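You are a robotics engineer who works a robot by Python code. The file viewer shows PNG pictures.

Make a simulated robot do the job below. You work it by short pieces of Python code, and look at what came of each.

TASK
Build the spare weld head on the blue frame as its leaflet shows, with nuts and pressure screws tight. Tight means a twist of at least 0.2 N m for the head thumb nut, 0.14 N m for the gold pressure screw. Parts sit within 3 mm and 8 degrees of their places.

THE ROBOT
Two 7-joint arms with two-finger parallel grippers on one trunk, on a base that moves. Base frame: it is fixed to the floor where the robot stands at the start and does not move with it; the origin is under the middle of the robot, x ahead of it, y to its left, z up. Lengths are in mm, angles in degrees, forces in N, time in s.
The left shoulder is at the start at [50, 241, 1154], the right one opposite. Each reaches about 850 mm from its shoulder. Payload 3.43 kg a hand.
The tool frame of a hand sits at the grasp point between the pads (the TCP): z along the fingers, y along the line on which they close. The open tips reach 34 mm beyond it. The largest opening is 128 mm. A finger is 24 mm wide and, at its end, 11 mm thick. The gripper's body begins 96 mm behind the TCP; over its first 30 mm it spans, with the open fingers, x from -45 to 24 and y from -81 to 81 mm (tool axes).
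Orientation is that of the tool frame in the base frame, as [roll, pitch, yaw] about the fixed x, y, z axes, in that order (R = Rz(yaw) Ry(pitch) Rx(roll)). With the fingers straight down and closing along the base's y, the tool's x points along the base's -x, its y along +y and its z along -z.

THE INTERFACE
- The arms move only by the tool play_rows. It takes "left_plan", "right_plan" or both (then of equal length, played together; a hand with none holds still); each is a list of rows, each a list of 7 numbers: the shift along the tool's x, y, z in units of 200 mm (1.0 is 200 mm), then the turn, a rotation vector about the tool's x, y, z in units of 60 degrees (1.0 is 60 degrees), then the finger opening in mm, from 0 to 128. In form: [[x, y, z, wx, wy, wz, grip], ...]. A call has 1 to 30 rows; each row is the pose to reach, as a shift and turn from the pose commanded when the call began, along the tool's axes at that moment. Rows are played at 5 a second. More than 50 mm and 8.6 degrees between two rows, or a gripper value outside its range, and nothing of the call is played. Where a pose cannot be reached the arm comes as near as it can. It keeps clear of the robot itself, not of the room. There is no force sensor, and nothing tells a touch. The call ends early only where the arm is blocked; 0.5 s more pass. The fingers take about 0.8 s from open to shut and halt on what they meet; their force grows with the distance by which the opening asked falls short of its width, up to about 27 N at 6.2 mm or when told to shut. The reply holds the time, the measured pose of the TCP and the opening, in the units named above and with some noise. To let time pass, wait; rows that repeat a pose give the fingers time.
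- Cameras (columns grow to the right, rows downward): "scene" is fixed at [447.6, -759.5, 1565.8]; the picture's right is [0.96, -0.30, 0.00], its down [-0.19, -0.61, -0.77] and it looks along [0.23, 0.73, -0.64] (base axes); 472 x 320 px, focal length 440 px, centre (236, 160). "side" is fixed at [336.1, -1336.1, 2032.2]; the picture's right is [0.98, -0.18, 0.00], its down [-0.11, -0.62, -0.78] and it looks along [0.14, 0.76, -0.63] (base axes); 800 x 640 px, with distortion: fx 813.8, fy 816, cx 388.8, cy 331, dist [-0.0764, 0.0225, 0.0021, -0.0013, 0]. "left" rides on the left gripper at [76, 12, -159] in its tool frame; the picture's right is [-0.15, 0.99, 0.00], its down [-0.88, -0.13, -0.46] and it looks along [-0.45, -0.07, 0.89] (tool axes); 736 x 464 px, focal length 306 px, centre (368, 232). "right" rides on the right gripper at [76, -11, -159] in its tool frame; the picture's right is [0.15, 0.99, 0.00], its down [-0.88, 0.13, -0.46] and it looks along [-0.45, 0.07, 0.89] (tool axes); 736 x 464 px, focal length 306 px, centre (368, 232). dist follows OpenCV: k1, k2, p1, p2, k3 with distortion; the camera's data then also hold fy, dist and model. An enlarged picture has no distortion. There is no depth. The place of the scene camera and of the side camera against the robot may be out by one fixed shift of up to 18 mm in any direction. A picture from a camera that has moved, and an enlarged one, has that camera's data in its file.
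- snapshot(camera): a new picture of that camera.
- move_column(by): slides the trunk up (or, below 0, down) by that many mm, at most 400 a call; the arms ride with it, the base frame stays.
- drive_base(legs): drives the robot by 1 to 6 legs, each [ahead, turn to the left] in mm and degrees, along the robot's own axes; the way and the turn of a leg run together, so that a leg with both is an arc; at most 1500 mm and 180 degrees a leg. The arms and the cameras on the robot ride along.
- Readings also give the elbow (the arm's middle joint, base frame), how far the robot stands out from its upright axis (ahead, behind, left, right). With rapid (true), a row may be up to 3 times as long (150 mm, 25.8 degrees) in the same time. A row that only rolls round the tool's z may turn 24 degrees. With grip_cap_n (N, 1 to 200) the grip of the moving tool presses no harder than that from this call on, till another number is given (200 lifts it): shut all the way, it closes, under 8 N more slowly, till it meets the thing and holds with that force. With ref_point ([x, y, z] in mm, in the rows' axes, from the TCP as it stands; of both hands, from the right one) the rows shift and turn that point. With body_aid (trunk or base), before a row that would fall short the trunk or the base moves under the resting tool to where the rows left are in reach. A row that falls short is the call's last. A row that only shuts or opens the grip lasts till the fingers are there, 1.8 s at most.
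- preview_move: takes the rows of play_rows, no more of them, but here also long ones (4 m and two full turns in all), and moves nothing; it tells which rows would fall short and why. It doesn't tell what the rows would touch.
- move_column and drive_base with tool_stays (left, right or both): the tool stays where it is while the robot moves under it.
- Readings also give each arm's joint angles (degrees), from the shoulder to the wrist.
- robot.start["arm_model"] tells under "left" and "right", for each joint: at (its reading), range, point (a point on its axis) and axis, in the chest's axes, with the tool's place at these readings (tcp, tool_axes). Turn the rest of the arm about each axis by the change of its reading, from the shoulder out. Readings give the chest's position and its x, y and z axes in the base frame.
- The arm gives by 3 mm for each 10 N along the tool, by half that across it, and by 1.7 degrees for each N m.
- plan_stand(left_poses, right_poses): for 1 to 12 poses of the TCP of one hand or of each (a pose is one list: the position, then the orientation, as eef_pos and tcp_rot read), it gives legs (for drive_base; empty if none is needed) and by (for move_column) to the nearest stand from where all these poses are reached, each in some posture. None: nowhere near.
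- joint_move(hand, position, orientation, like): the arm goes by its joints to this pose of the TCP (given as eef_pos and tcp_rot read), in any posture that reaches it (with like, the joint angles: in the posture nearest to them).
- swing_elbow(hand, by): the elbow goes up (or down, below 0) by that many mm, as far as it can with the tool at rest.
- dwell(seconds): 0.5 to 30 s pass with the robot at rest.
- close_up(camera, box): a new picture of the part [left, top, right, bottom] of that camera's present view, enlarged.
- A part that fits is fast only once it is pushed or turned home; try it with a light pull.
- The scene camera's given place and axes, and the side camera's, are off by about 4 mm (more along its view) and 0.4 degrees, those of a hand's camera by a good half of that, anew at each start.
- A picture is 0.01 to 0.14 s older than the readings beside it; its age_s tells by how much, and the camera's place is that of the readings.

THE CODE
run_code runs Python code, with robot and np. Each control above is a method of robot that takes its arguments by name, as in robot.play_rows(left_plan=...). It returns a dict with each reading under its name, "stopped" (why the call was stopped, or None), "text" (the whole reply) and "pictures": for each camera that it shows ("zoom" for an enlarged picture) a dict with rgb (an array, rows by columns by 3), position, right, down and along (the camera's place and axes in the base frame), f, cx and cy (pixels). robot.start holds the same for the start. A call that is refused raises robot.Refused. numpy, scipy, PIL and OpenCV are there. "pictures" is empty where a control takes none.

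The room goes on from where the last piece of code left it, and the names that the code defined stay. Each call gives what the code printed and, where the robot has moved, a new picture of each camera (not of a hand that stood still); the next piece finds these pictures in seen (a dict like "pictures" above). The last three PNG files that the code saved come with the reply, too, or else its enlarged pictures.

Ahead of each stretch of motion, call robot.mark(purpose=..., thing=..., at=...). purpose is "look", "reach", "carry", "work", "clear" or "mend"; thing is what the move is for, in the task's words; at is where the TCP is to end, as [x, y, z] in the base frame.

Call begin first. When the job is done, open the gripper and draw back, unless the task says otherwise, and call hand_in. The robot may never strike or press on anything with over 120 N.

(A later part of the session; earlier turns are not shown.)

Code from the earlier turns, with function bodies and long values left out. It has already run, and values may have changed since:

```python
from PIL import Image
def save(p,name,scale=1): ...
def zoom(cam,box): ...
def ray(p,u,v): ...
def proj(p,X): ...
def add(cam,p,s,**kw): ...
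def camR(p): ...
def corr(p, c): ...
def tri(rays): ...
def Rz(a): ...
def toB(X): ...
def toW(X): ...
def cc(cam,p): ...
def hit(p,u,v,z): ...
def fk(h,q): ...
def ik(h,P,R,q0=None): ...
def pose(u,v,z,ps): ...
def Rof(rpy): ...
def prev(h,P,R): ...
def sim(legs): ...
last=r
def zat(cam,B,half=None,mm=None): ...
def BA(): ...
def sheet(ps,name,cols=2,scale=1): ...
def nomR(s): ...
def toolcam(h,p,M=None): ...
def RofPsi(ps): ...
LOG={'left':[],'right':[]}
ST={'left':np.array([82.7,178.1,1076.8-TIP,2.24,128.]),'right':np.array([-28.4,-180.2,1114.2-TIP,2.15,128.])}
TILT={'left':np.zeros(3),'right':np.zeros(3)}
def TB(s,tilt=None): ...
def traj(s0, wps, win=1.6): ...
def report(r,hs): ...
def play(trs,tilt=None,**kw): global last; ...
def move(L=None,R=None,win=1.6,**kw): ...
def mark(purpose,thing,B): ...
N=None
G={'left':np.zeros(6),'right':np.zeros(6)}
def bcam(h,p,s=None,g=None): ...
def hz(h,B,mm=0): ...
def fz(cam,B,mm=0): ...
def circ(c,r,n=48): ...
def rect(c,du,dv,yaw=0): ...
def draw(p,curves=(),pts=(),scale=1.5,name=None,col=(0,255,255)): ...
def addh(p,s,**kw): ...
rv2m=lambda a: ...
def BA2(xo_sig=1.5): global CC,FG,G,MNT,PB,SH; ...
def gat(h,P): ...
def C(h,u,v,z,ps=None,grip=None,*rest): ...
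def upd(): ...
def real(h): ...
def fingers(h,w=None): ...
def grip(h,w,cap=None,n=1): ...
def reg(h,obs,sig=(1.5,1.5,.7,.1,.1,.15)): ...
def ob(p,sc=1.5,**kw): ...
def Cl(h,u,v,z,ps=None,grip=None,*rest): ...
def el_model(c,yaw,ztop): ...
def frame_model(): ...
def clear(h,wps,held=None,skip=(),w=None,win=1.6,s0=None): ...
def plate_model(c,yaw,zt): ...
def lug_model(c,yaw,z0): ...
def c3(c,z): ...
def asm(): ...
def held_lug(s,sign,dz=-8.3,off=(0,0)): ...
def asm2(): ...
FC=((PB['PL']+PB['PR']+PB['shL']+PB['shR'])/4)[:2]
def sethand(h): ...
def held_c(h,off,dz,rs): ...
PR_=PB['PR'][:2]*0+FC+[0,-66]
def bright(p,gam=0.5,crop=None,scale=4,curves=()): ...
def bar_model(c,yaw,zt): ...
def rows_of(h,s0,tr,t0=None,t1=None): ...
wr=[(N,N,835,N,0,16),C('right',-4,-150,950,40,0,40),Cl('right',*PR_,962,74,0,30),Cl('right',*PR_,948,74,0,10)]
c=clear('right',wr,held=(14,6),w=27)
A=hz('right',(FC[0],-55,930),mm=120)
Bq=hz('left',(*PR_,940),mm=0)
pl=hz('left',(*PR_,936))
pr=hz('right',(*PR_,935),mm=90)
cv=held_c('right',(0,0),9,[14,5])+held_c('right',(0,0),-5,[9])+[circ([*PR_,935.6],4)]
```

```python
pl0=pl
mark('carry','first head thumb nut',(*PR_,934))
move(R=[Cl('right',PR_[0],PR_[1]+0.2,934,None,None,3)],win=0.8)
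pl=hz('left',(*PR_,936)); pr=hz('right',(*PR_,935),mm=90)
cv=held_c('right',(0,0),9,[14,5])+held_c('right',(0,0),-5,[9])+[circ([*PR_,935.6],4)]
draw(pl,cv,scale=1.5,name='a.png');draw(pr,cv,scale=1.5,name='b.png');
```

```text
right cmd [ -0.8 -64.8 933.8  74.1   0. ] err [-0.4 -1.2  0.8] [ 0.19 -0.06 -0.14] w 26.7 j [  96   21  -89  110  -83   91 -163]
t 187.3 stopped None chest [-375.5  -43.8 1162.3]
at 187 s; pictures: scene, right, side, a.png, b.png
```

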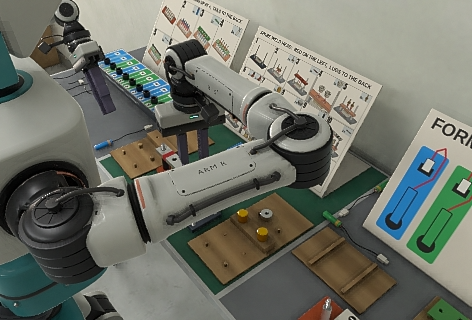

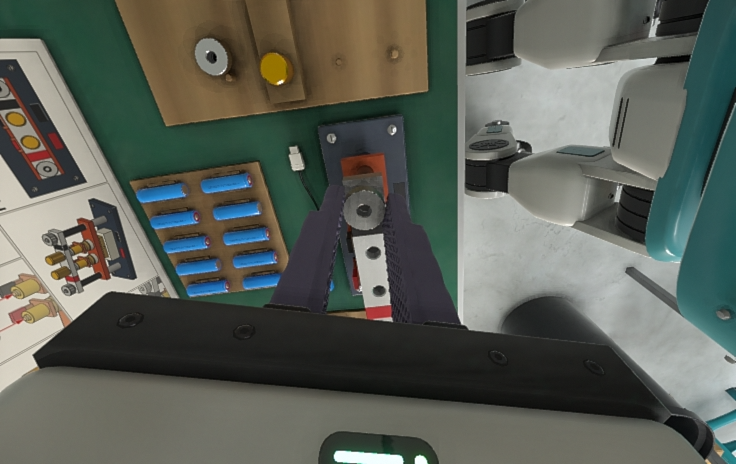

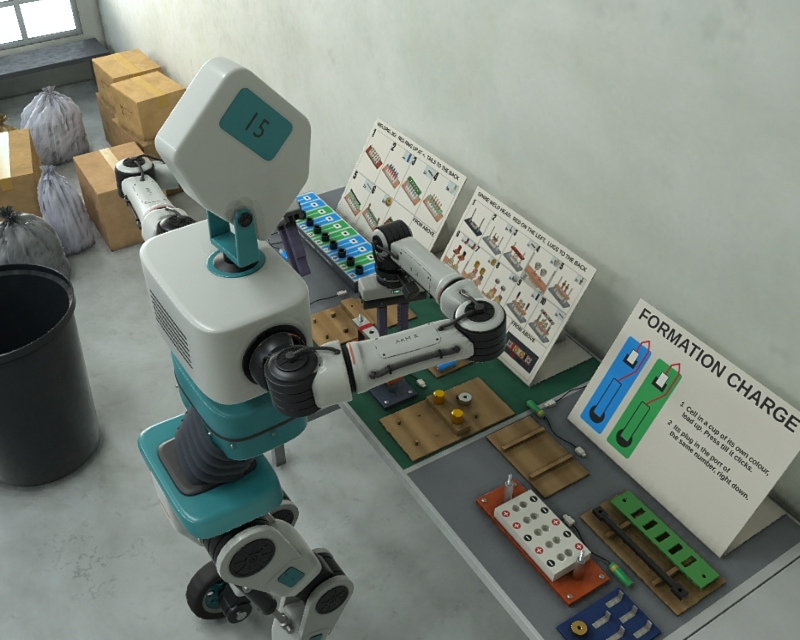

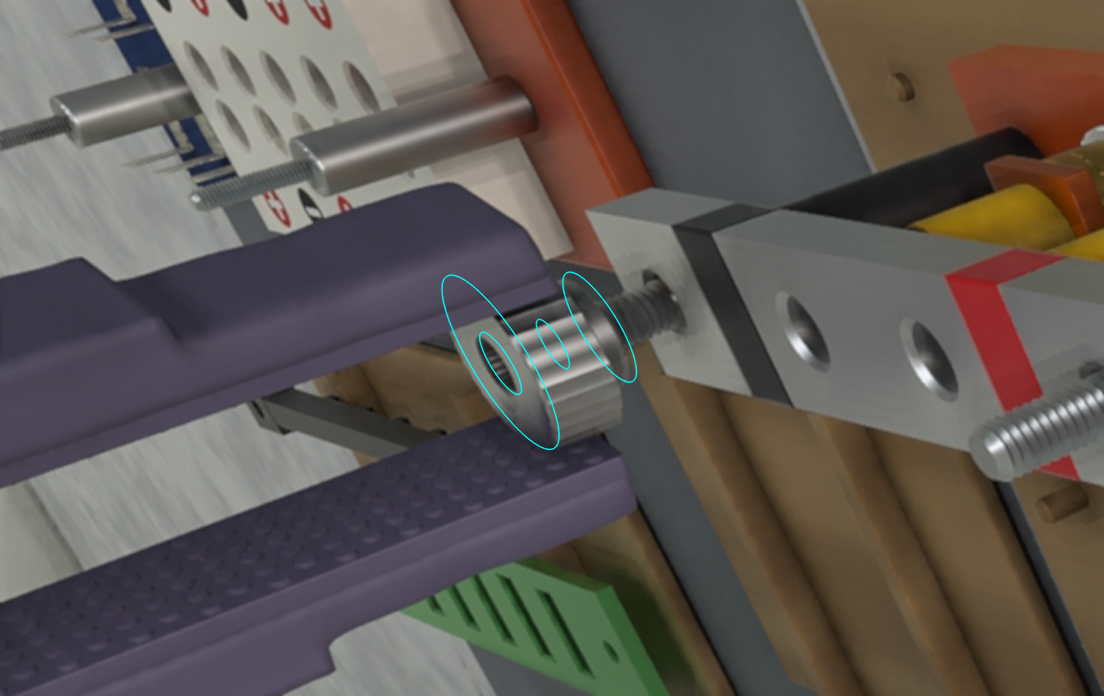

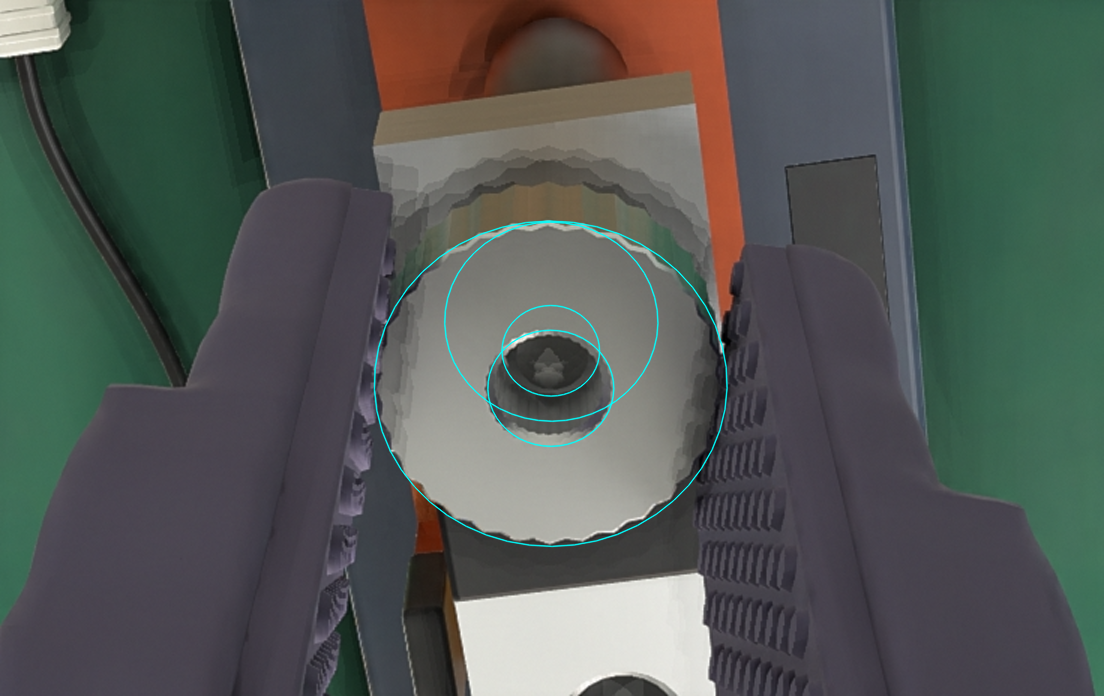

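```python
mark('carry','first head thumb nut',(*PR_,927.5))
move(R=[Cl('right',PR_[0],PR_[1]+0.2,927.5,None,None,3)],win=0.8)
pl=hz('left',(*PR_,936)); pr=hz('right',(*PR_,935),mm=90)
cv=held_c('right',(0,0),9,[14,5])+held_c('right',(0,0),-5,[9])+[circ([*PR_,935.6],4)]
draw(pl,cv,scale=1.5,name='a.png');draw(pr,cv,scale=1.5,name='b.png');
```

```text
right cmd [ -0.8 -64.8 927.3  74.1   0. ] err [ 0.4 -0.5  1.3] [ 0.22  0.04 -0.24] w 26.7 j [  96   21  -90  110  -84   90 -164]
t 188.2 stopped None chest [-375.9  -43.7 1162.4]
at 188 s; pictures: scene, right, side, a.png, b.png
```

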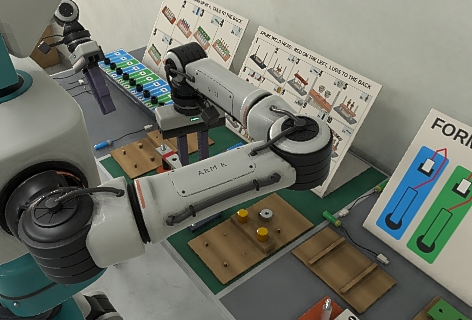

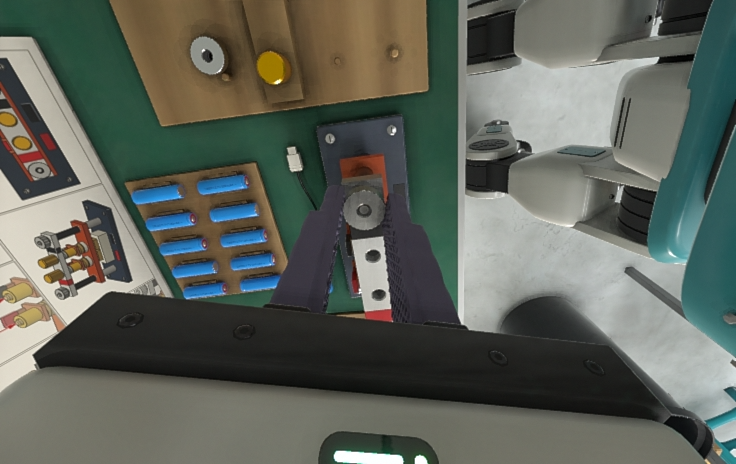

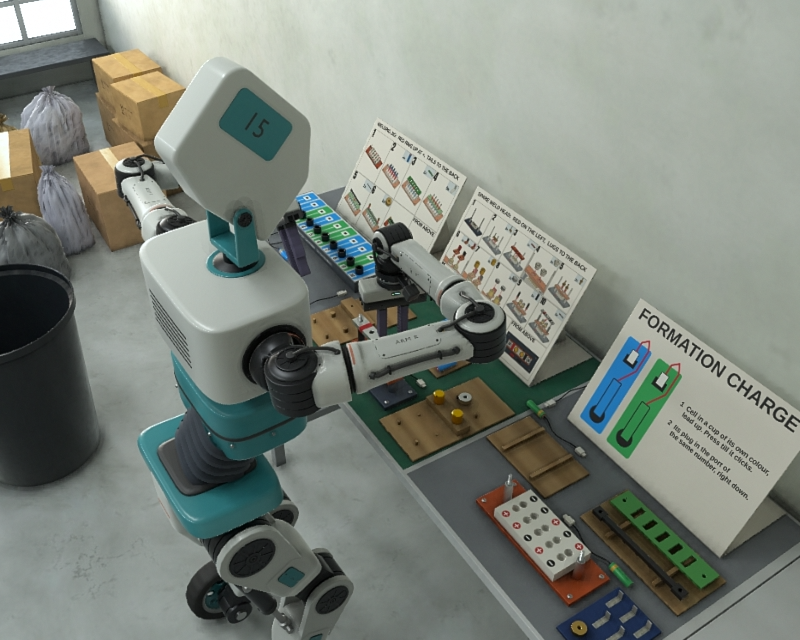

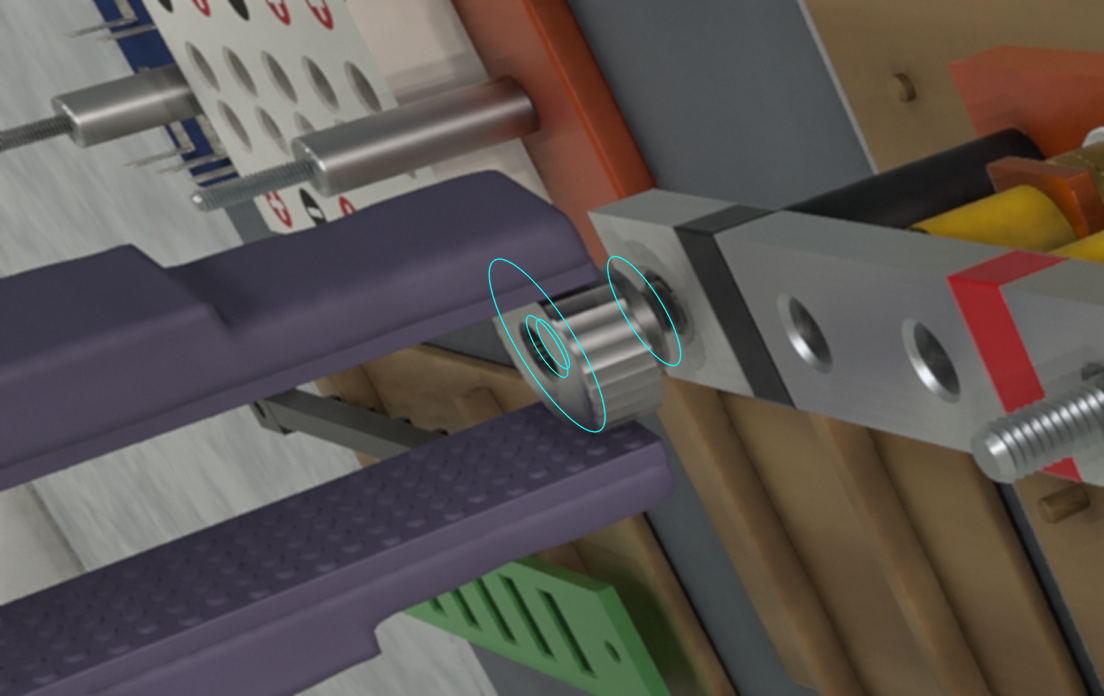

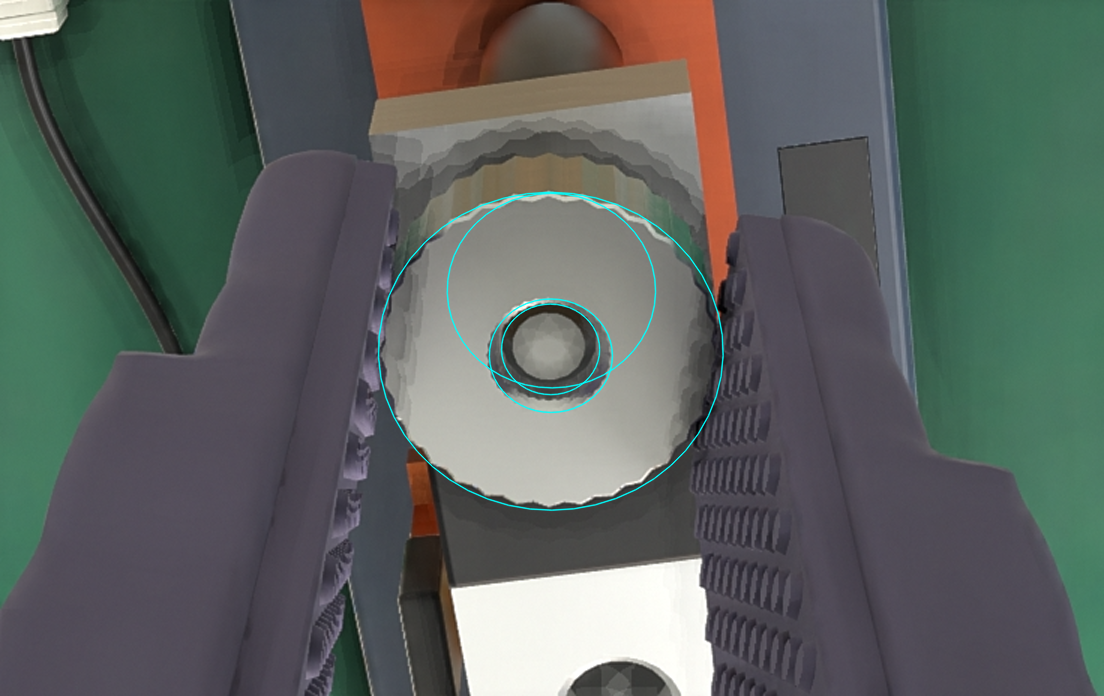

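```python
def roll(h,ps,dz=0,g=None,step=23.8):
    s=ST[h];n=int(np.ceil(abs(ps-s[3])/step));f=np.arange(1,n+1)/n
    tr=np.tile(s,(n,1));tr[:,3]=s[3]+(ps-s[3])*f;tr[:,2]+=dz*f
    if g is not None: tr[:,4]=g
    return tr
tr=roll('right',-254,-1.5)
pv=robot.preview_move(right_plan=rows_of('right',ST['right'],tr,TILT['right'],TILT['right']));print(pv['text'])
print(np.round(rows_of('right',ST['right'],tr,TILT['right'],TILT['right']),3))
```

```text
every row is in reach
[[ 0.    0.    0.    0.    0.    0.39  0.  ]
 [ 0.    0.    0.    0.    0.    0.78  0.  ]
 [ 0.    0.    0.    0.    0.    1.17  0.  ]
 [ 0.    0.    0.    0.    0.    1.56  0.  ]
 [ 0.    0.    0.    0.    0.    1.95  0.  ]
 [ 0.    0.    0.    0.    0.    2.34  0.  ]
 [ 0.    0.    0.    0.    0.    2.73  0.  ]
 [ 0.    0.    0.    0.    0.    3.12  0.  ]
 [ 0.    0.    0.01  0.    0.    3.52  0.  ]
 [ 0.    0.    0.01  0.    0.    3.91  0.  ]
 [ 0.    0.    0.01  0.    0.    4.3   0.  ]
 [ 0.    0.    0.01 -0.   -0.    4.69  0.  ]
 [ 0.    0.    0.01 -0.   -0.    5.08  0.  ]
 [ 0.    0.    0.01 -0.   -0.    5.47  0.  ]]
at 188 s; pictures: scene, side
```

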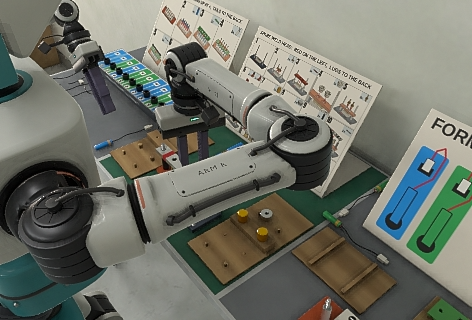

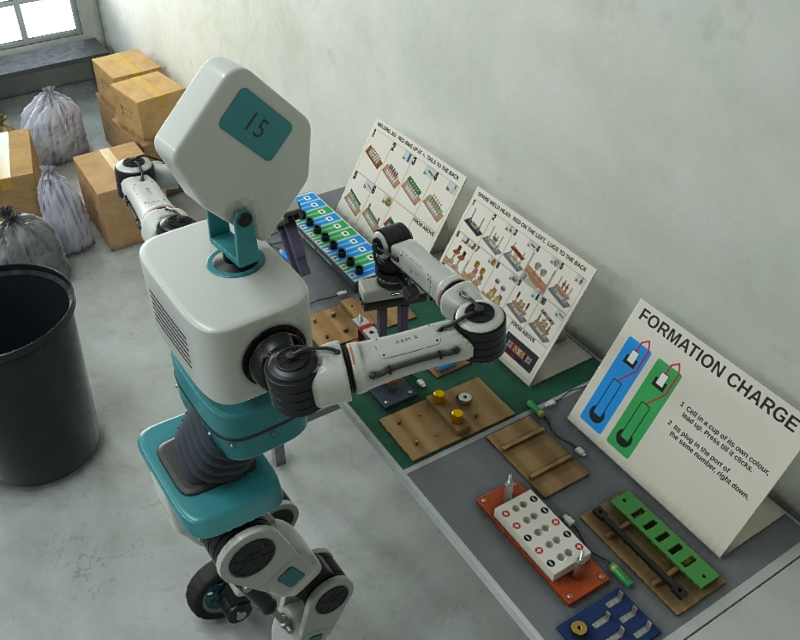

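```python
mark('work','first head thumb nut',(*PR_,926))
play({'right':tr})
pl=hz('left',(*PR_,936)); pr=hz('right',(*PR_,935),mm=90)
cv=held_c('right',(0,0),9,[14,5])+held_c('right',(0,0),-5,[9])+[circ([*PR_,935.6],4)]
draw(pl,cv,scale=1.5,name='a.png');draw(pr,cv,scale=1.5,name='b.png');
```

```text
right cmd [  -0.8  -64.8  925.8 -254.     0. ] err [0.3 1.  2.8] [ 0.12 -0.07 -0.14] w 26.7 j [ 111   19 -106  110  -74   75  162]
t 191.5 stopped None chest [-375.3  -44.8 1165.5]
at 191 s; pictures: scene, right, side, a.png, b.png
```

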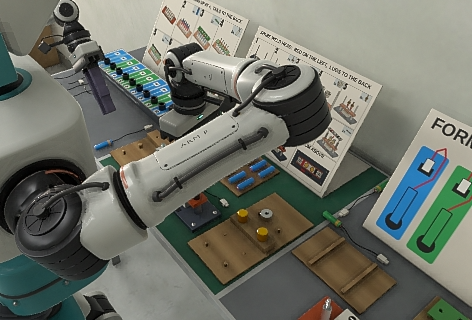

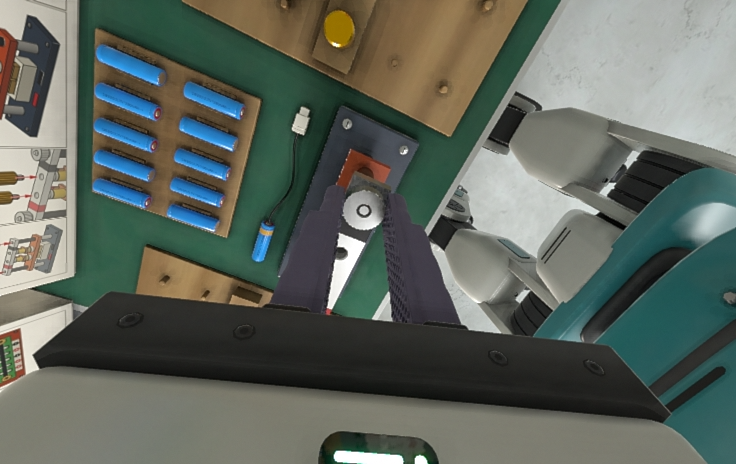

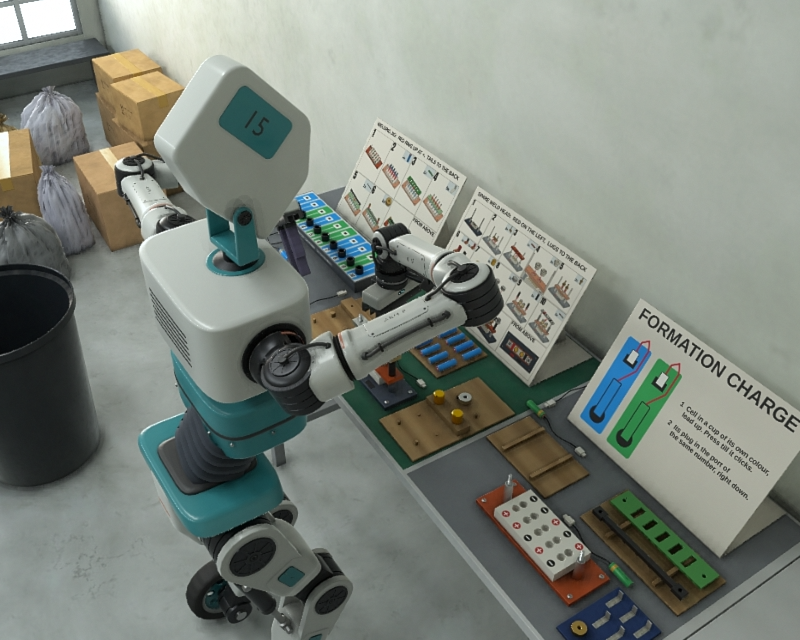

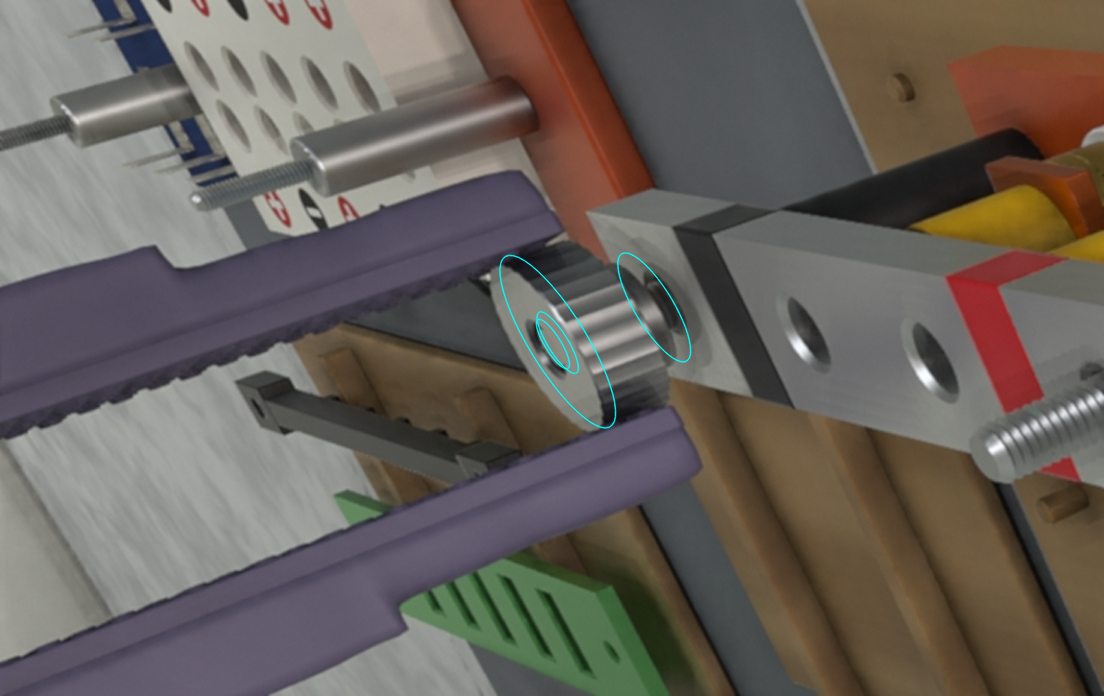

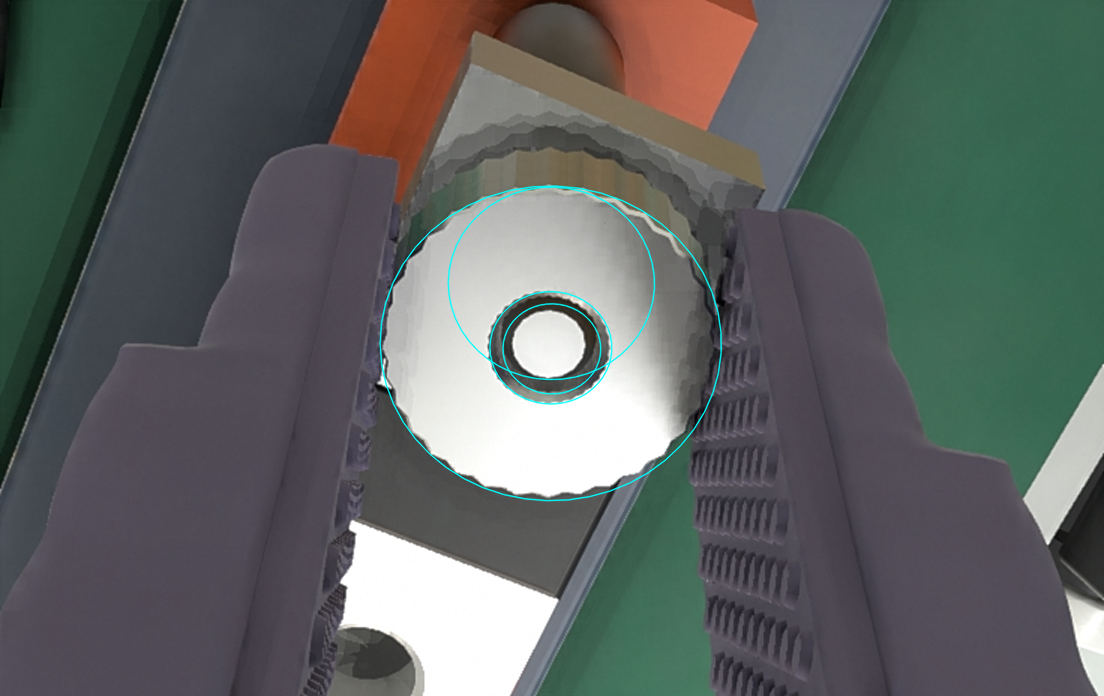

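```python
def stroke(h,ps0,ps1,dz,wopen,cap=None,dz0=0):
    s=ST[h].copy();keep=ST[h]
    a=np.array([np.r_[s[:4],wopen]]);ST[h]=a[-1]
    b=roll(h,ps0,dz0);ST[h]=b[-1]
    c=np.array([np.r_[b[-1][:4],0]]);ST[h]=c[-1]
    d=roll(h,ps1,dz);ST[h]=keep
    return np.vstack([a,b,c,d])
PLs=[pl]
mark('work','first head thumb nut',(*PR_,924.9))
play({'right':stroke('right',74,-254,-1.1,36)})
pl=hz('left',(*PR_,936)); pr=hz('right',(*PR_,935),mm=90);PLs.append(pl)
cv=held_c('right',(0,0),10,[14,5])+[circ([*PR_,935.6],4)]
draw(pl,cv,scale=1.5,name='a.png');draw(pr,cv,scale=1.5,name='b.png');
```

```text
right cmd [  -0.8  -64.8  924.7 -254.     0. ] err [ 1.6 -1.4  0.8] [ 0.12 -0.07  0.16] w 26.7 j [ 110   19 -106  110  -75   76  162]
t 199.2 stopped None chest [-374.8  -44.3 1165.4]
at 199 s; pictures: scene, right, side, a.png, b.png
```

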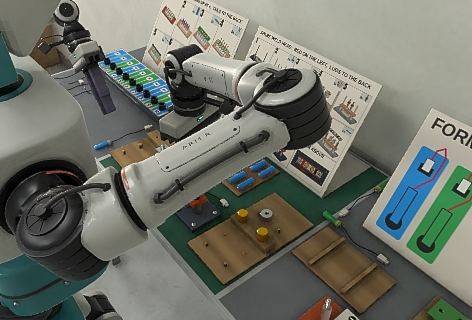

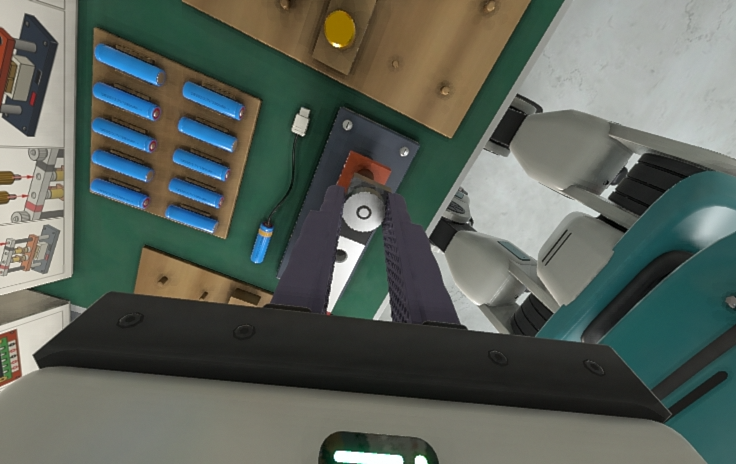

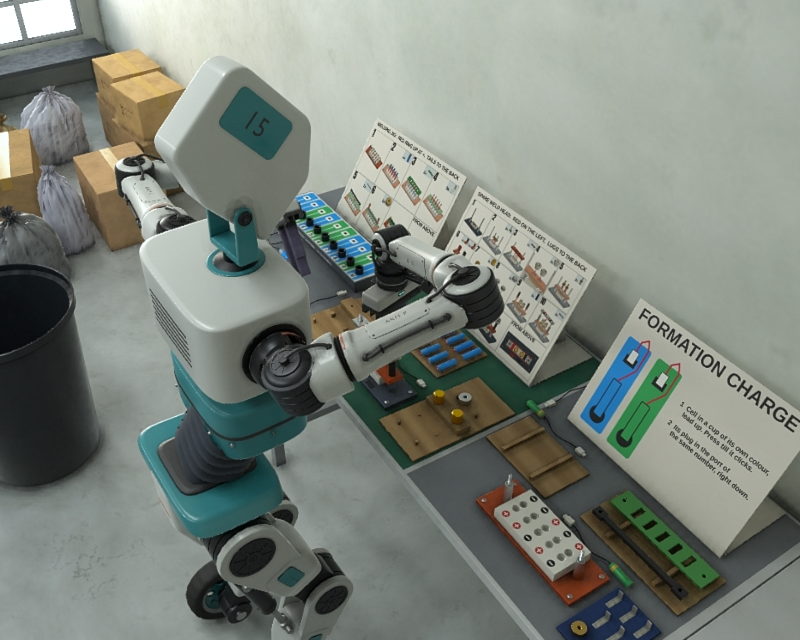

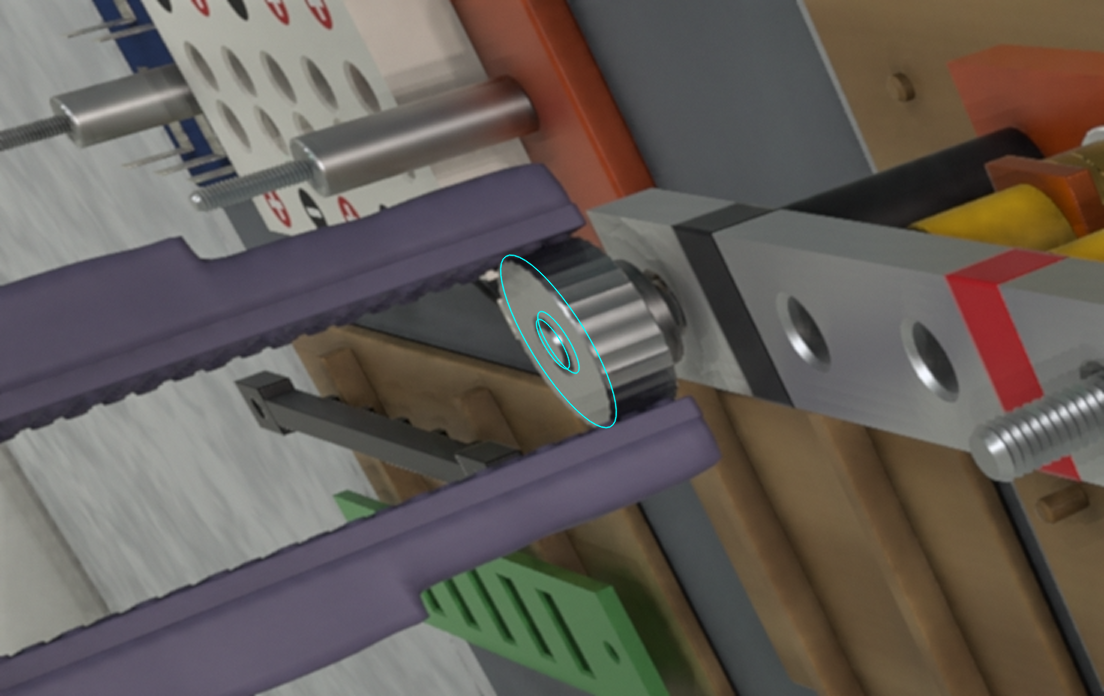

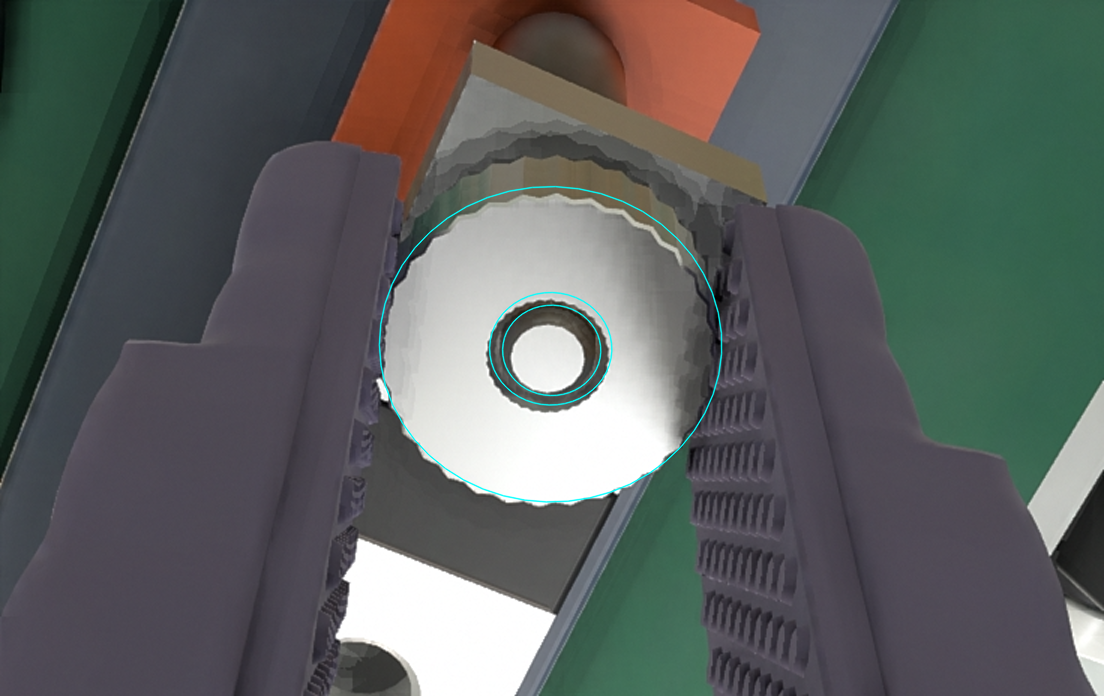

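```python
mark('work','first head thumb nut',(*PR_,923.8))
play({'right':stroke('right',74,-254,-1.1,36)})
pl=hz('left',(*PR_,936)); pr=hz('right',(*PR_,935),mm=90);PLs.append(pl)
cv=held_c('right',(0,0),10,[14,5])+[circ([*PR_,935.6],4)]
draw(pl,cv,scale=1.5,name='a.png');draw(pr,cv,scale=1.5,name='b.png');
```

```text
right cmd [  -0.8  -64.8  923.6 -254.     0. ] err [ 1.4 -0.8  1.7] [ 0.22 -0.04 -0.14] w 26.0 j [ 110   19 -106  110  -75   76  162]
t 207.3 stopped None chest [-374.9  -43.3 1165.7]
at 207 s; pictures: scene, side, a.png, b.png
```

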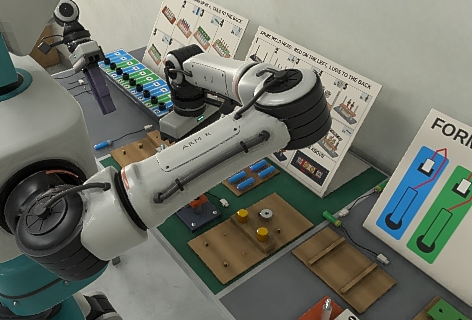

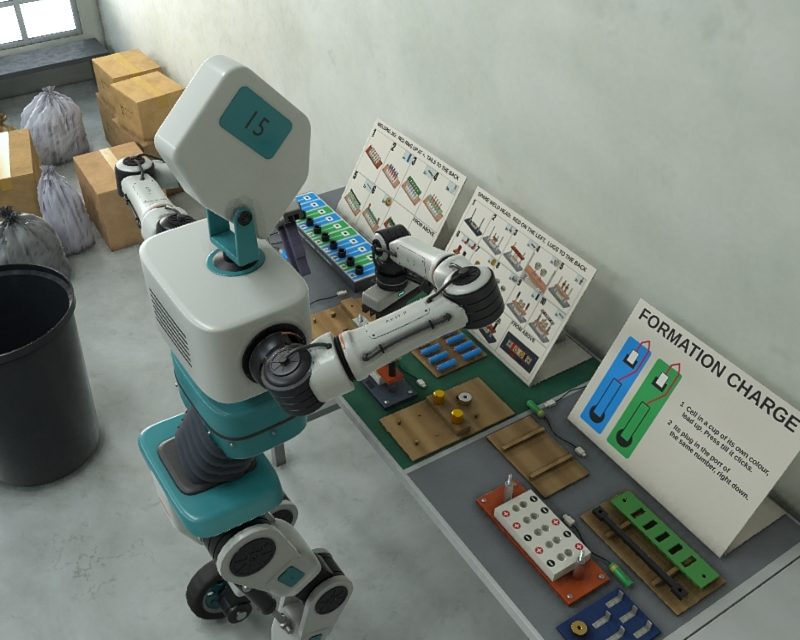

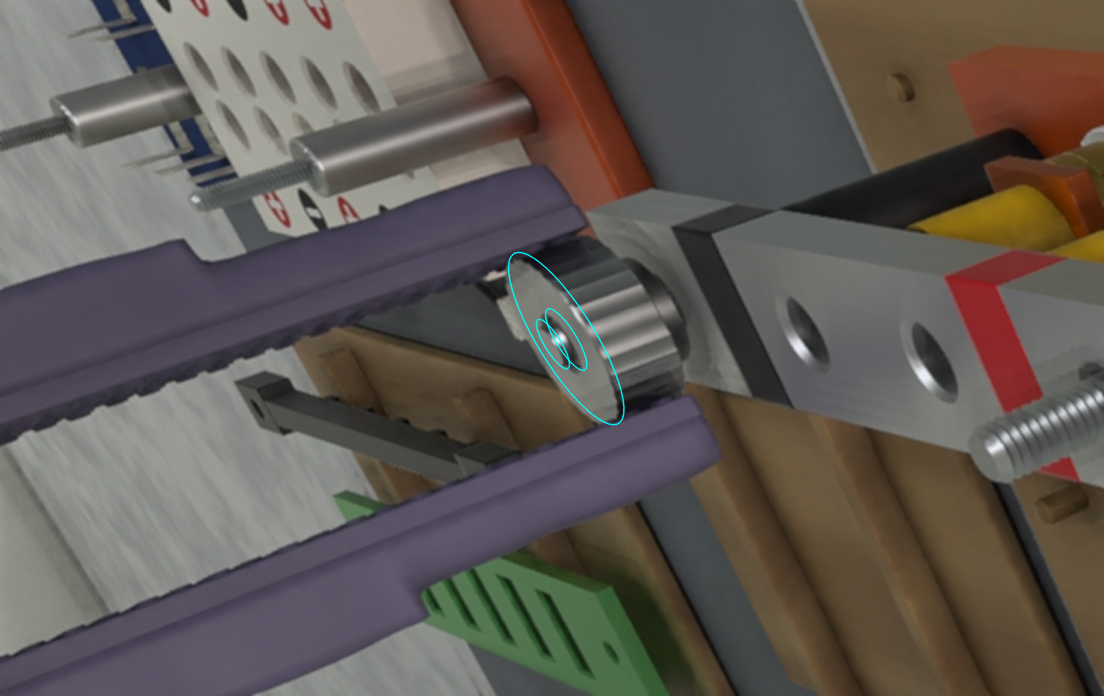

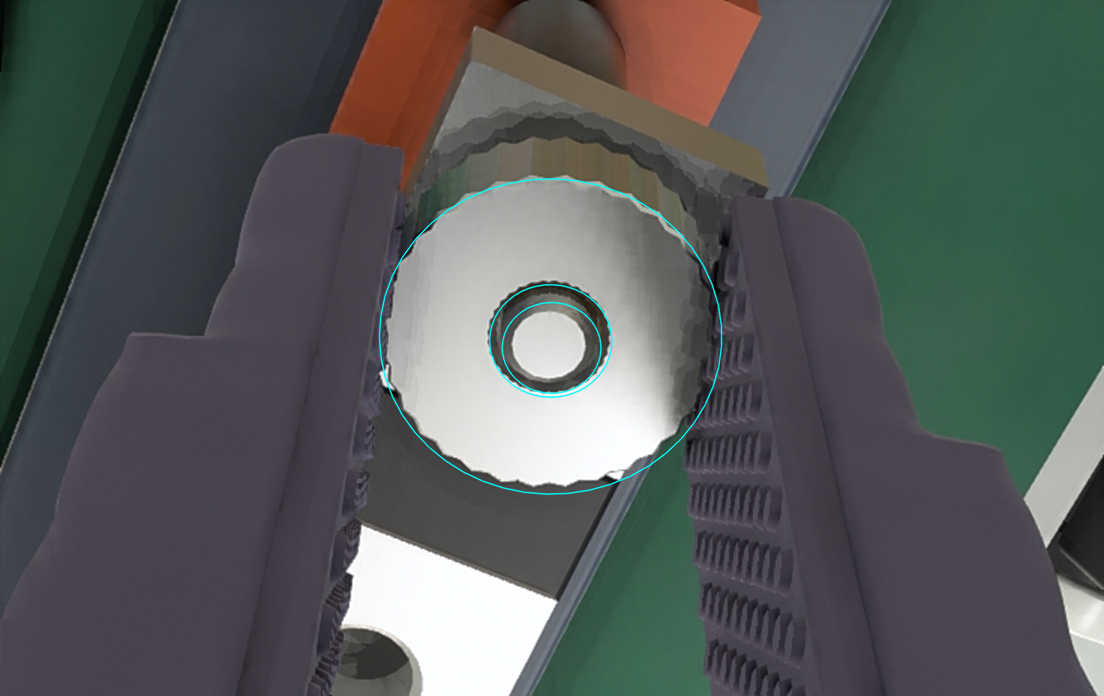

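```python
r=robot.snapshot(camera='right');print(r.keys());print(r['text'][:1500])
```

```text
dict_keys(['stopped', 'text', 'taken', 'pictures'])
taken
at 207 s; pictures: none, as the robot has not moved
```

```python
def lag(h): return LOG[h][-1][3][2]
def finish(h,psmin,part=71,dzrate=0,th=0.5):
    while lag(h)<th and ST[h][3]>psmin+1:
        ps=max(psmin,ST[h][3]-part)
        play({h:roll(h,ps,dzrate*(ps-ST[h][3]))})
mark('work','first head thumb nut',(*PR_,923))
play({'right':stroke('right',74,-69,-0.5,36)})
finish('right',-254,dzrate=0.002)
pl=hz('left',(*PR_,936)); pr=hz('right',(*PR_,935),mm=90);PLs.append(pl)
cv=held_c('right',(0,0),10,[14,5])+[circ([*PR_,935.6],4)]
draw(pl,cv,scale=1.5,name='a.png');draw(pr,cv,scale=1.5,name='b.png');
```

```text
right cmd [ -0.8 -64.8 923.1 -69.    0. ] err [-0.1  0.8 -0.3] [ 0.24  0.2  -0.34] w 26.0 j [ 99  21 -95 110 -82  86 -20]
t 213.6 stopped None chest [-374.8  -43.3 1166.1]
right cmd [  -0.8  -64.8  923.  -140.     0. ] err [-0.9  0.4  0. ] [ 0.19 -0.23 -0.14] w 26.0 j [103  21 -98 110 -80  83  50]
t 214.6 stopped None chest [-375.4  -43.8 1163.2]
right cmd [  -0.8  -64.8  922.8 -211.     0. ] err [ 0.4 -0.4  0.2] [ 0.02 -0.36 -0.14] w 26.0 j [ 106   20 -102  110  -78   79  120]
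t 215.5 stopped None chest [-374.9  -43.2 1166.2]
right cmd [  -0.8  -64.8  922.7 -254.     0. ] err [-0.1 -0.6  0.2] [ 0.22 -0.04  0.06] w 26.0 j [ 108   20 -105  110  -76   77  162]
t 216.4 stopped None chest [-375.1  -43.4 1166. ]
at 216 s; pictures: scene, side, a.png, b.png
```

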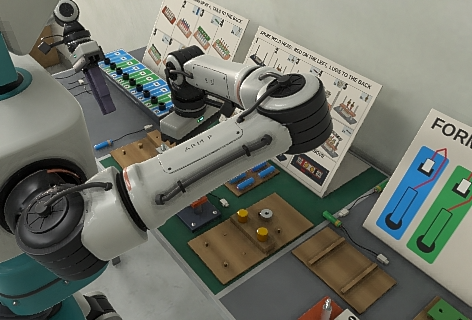

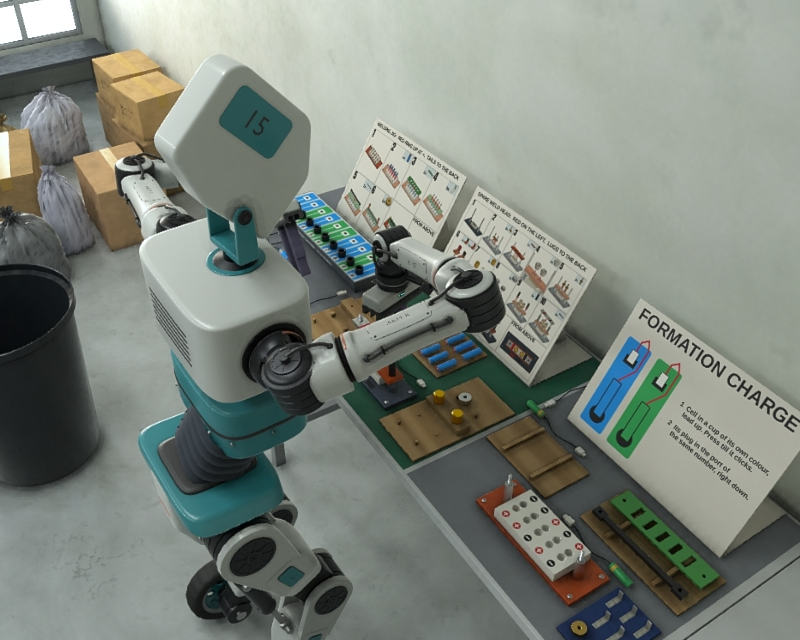

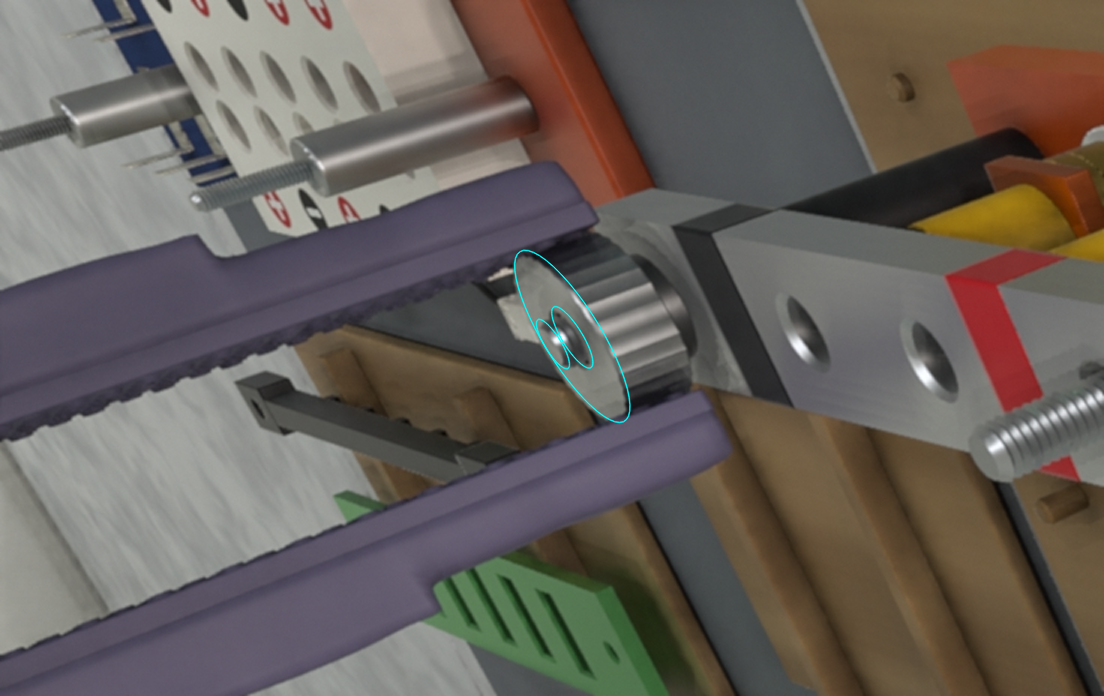

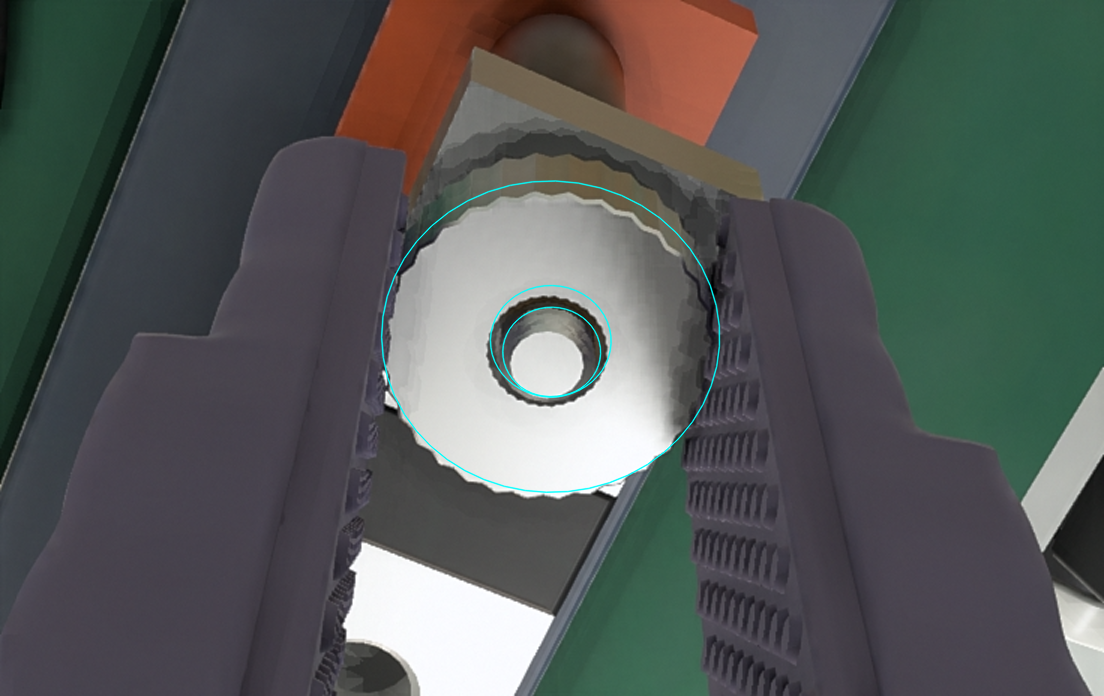

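```python
mark('work','first head thumb nut',(*PR_,922.7))
play({'right':stroke('right',-17,-88,-0.1,36)})
finish('right',-254,dzrate=0.001)
pl=hz('left',(*PR_,936)); pr=hz('right',(*PR_,935),mm=90);PLs.append(pl)
cv=held_c('right',(0,0),10,[14,5])+[circ([*PR_,935.6],4)]
draw(pl,cv,scale=1.5,name='a.png');draw(pr,cv,scale=1.5,name='b.png');
```

```text
right cmd [ -0.8 -64.8 922.6 -88.    0. ] err [-0.  -0.7  0.3] [ 0.   -0.1  -0.04] w 27.1 j [100  21 -96 110 -82  85  -2]
t 220.8 stopped None chest [-375.7  -44.1 1166. ]
right cmd [  -0.8  -64.8  922.6 -159.     0. ] err [-0.9 -0.6 -1.2] [0.19 0.07 0.36] w 27.1 j [103  21 -99 110 -80  82  68]
t 222.1 stopped None chest [-374.2  -43.7 1167. ]
right cmd [  -0.8  -64.8  922.5 -230.     0. ] err [ 1.3 -0.7  1.3] [-0.14  0.01  0.46] w 25.9 j [ 107   20 -103  110  -77   78  138]
t 223.2 stopped None chest [-374.9  -44.7 1164.5]
right cmd [  -0.8  -64.8  922.5 -254.     0. ] err [ 1.1 -0.9  1.4] [-0.03  0.1   0.36] w 27.0 j [ 109   20 -105  110  -76   77  162]
t 224.0 stopped None chest [-374.9  -44.7 1164.5]
at 224 s; pictures: scene, side, a.png, b.png
```

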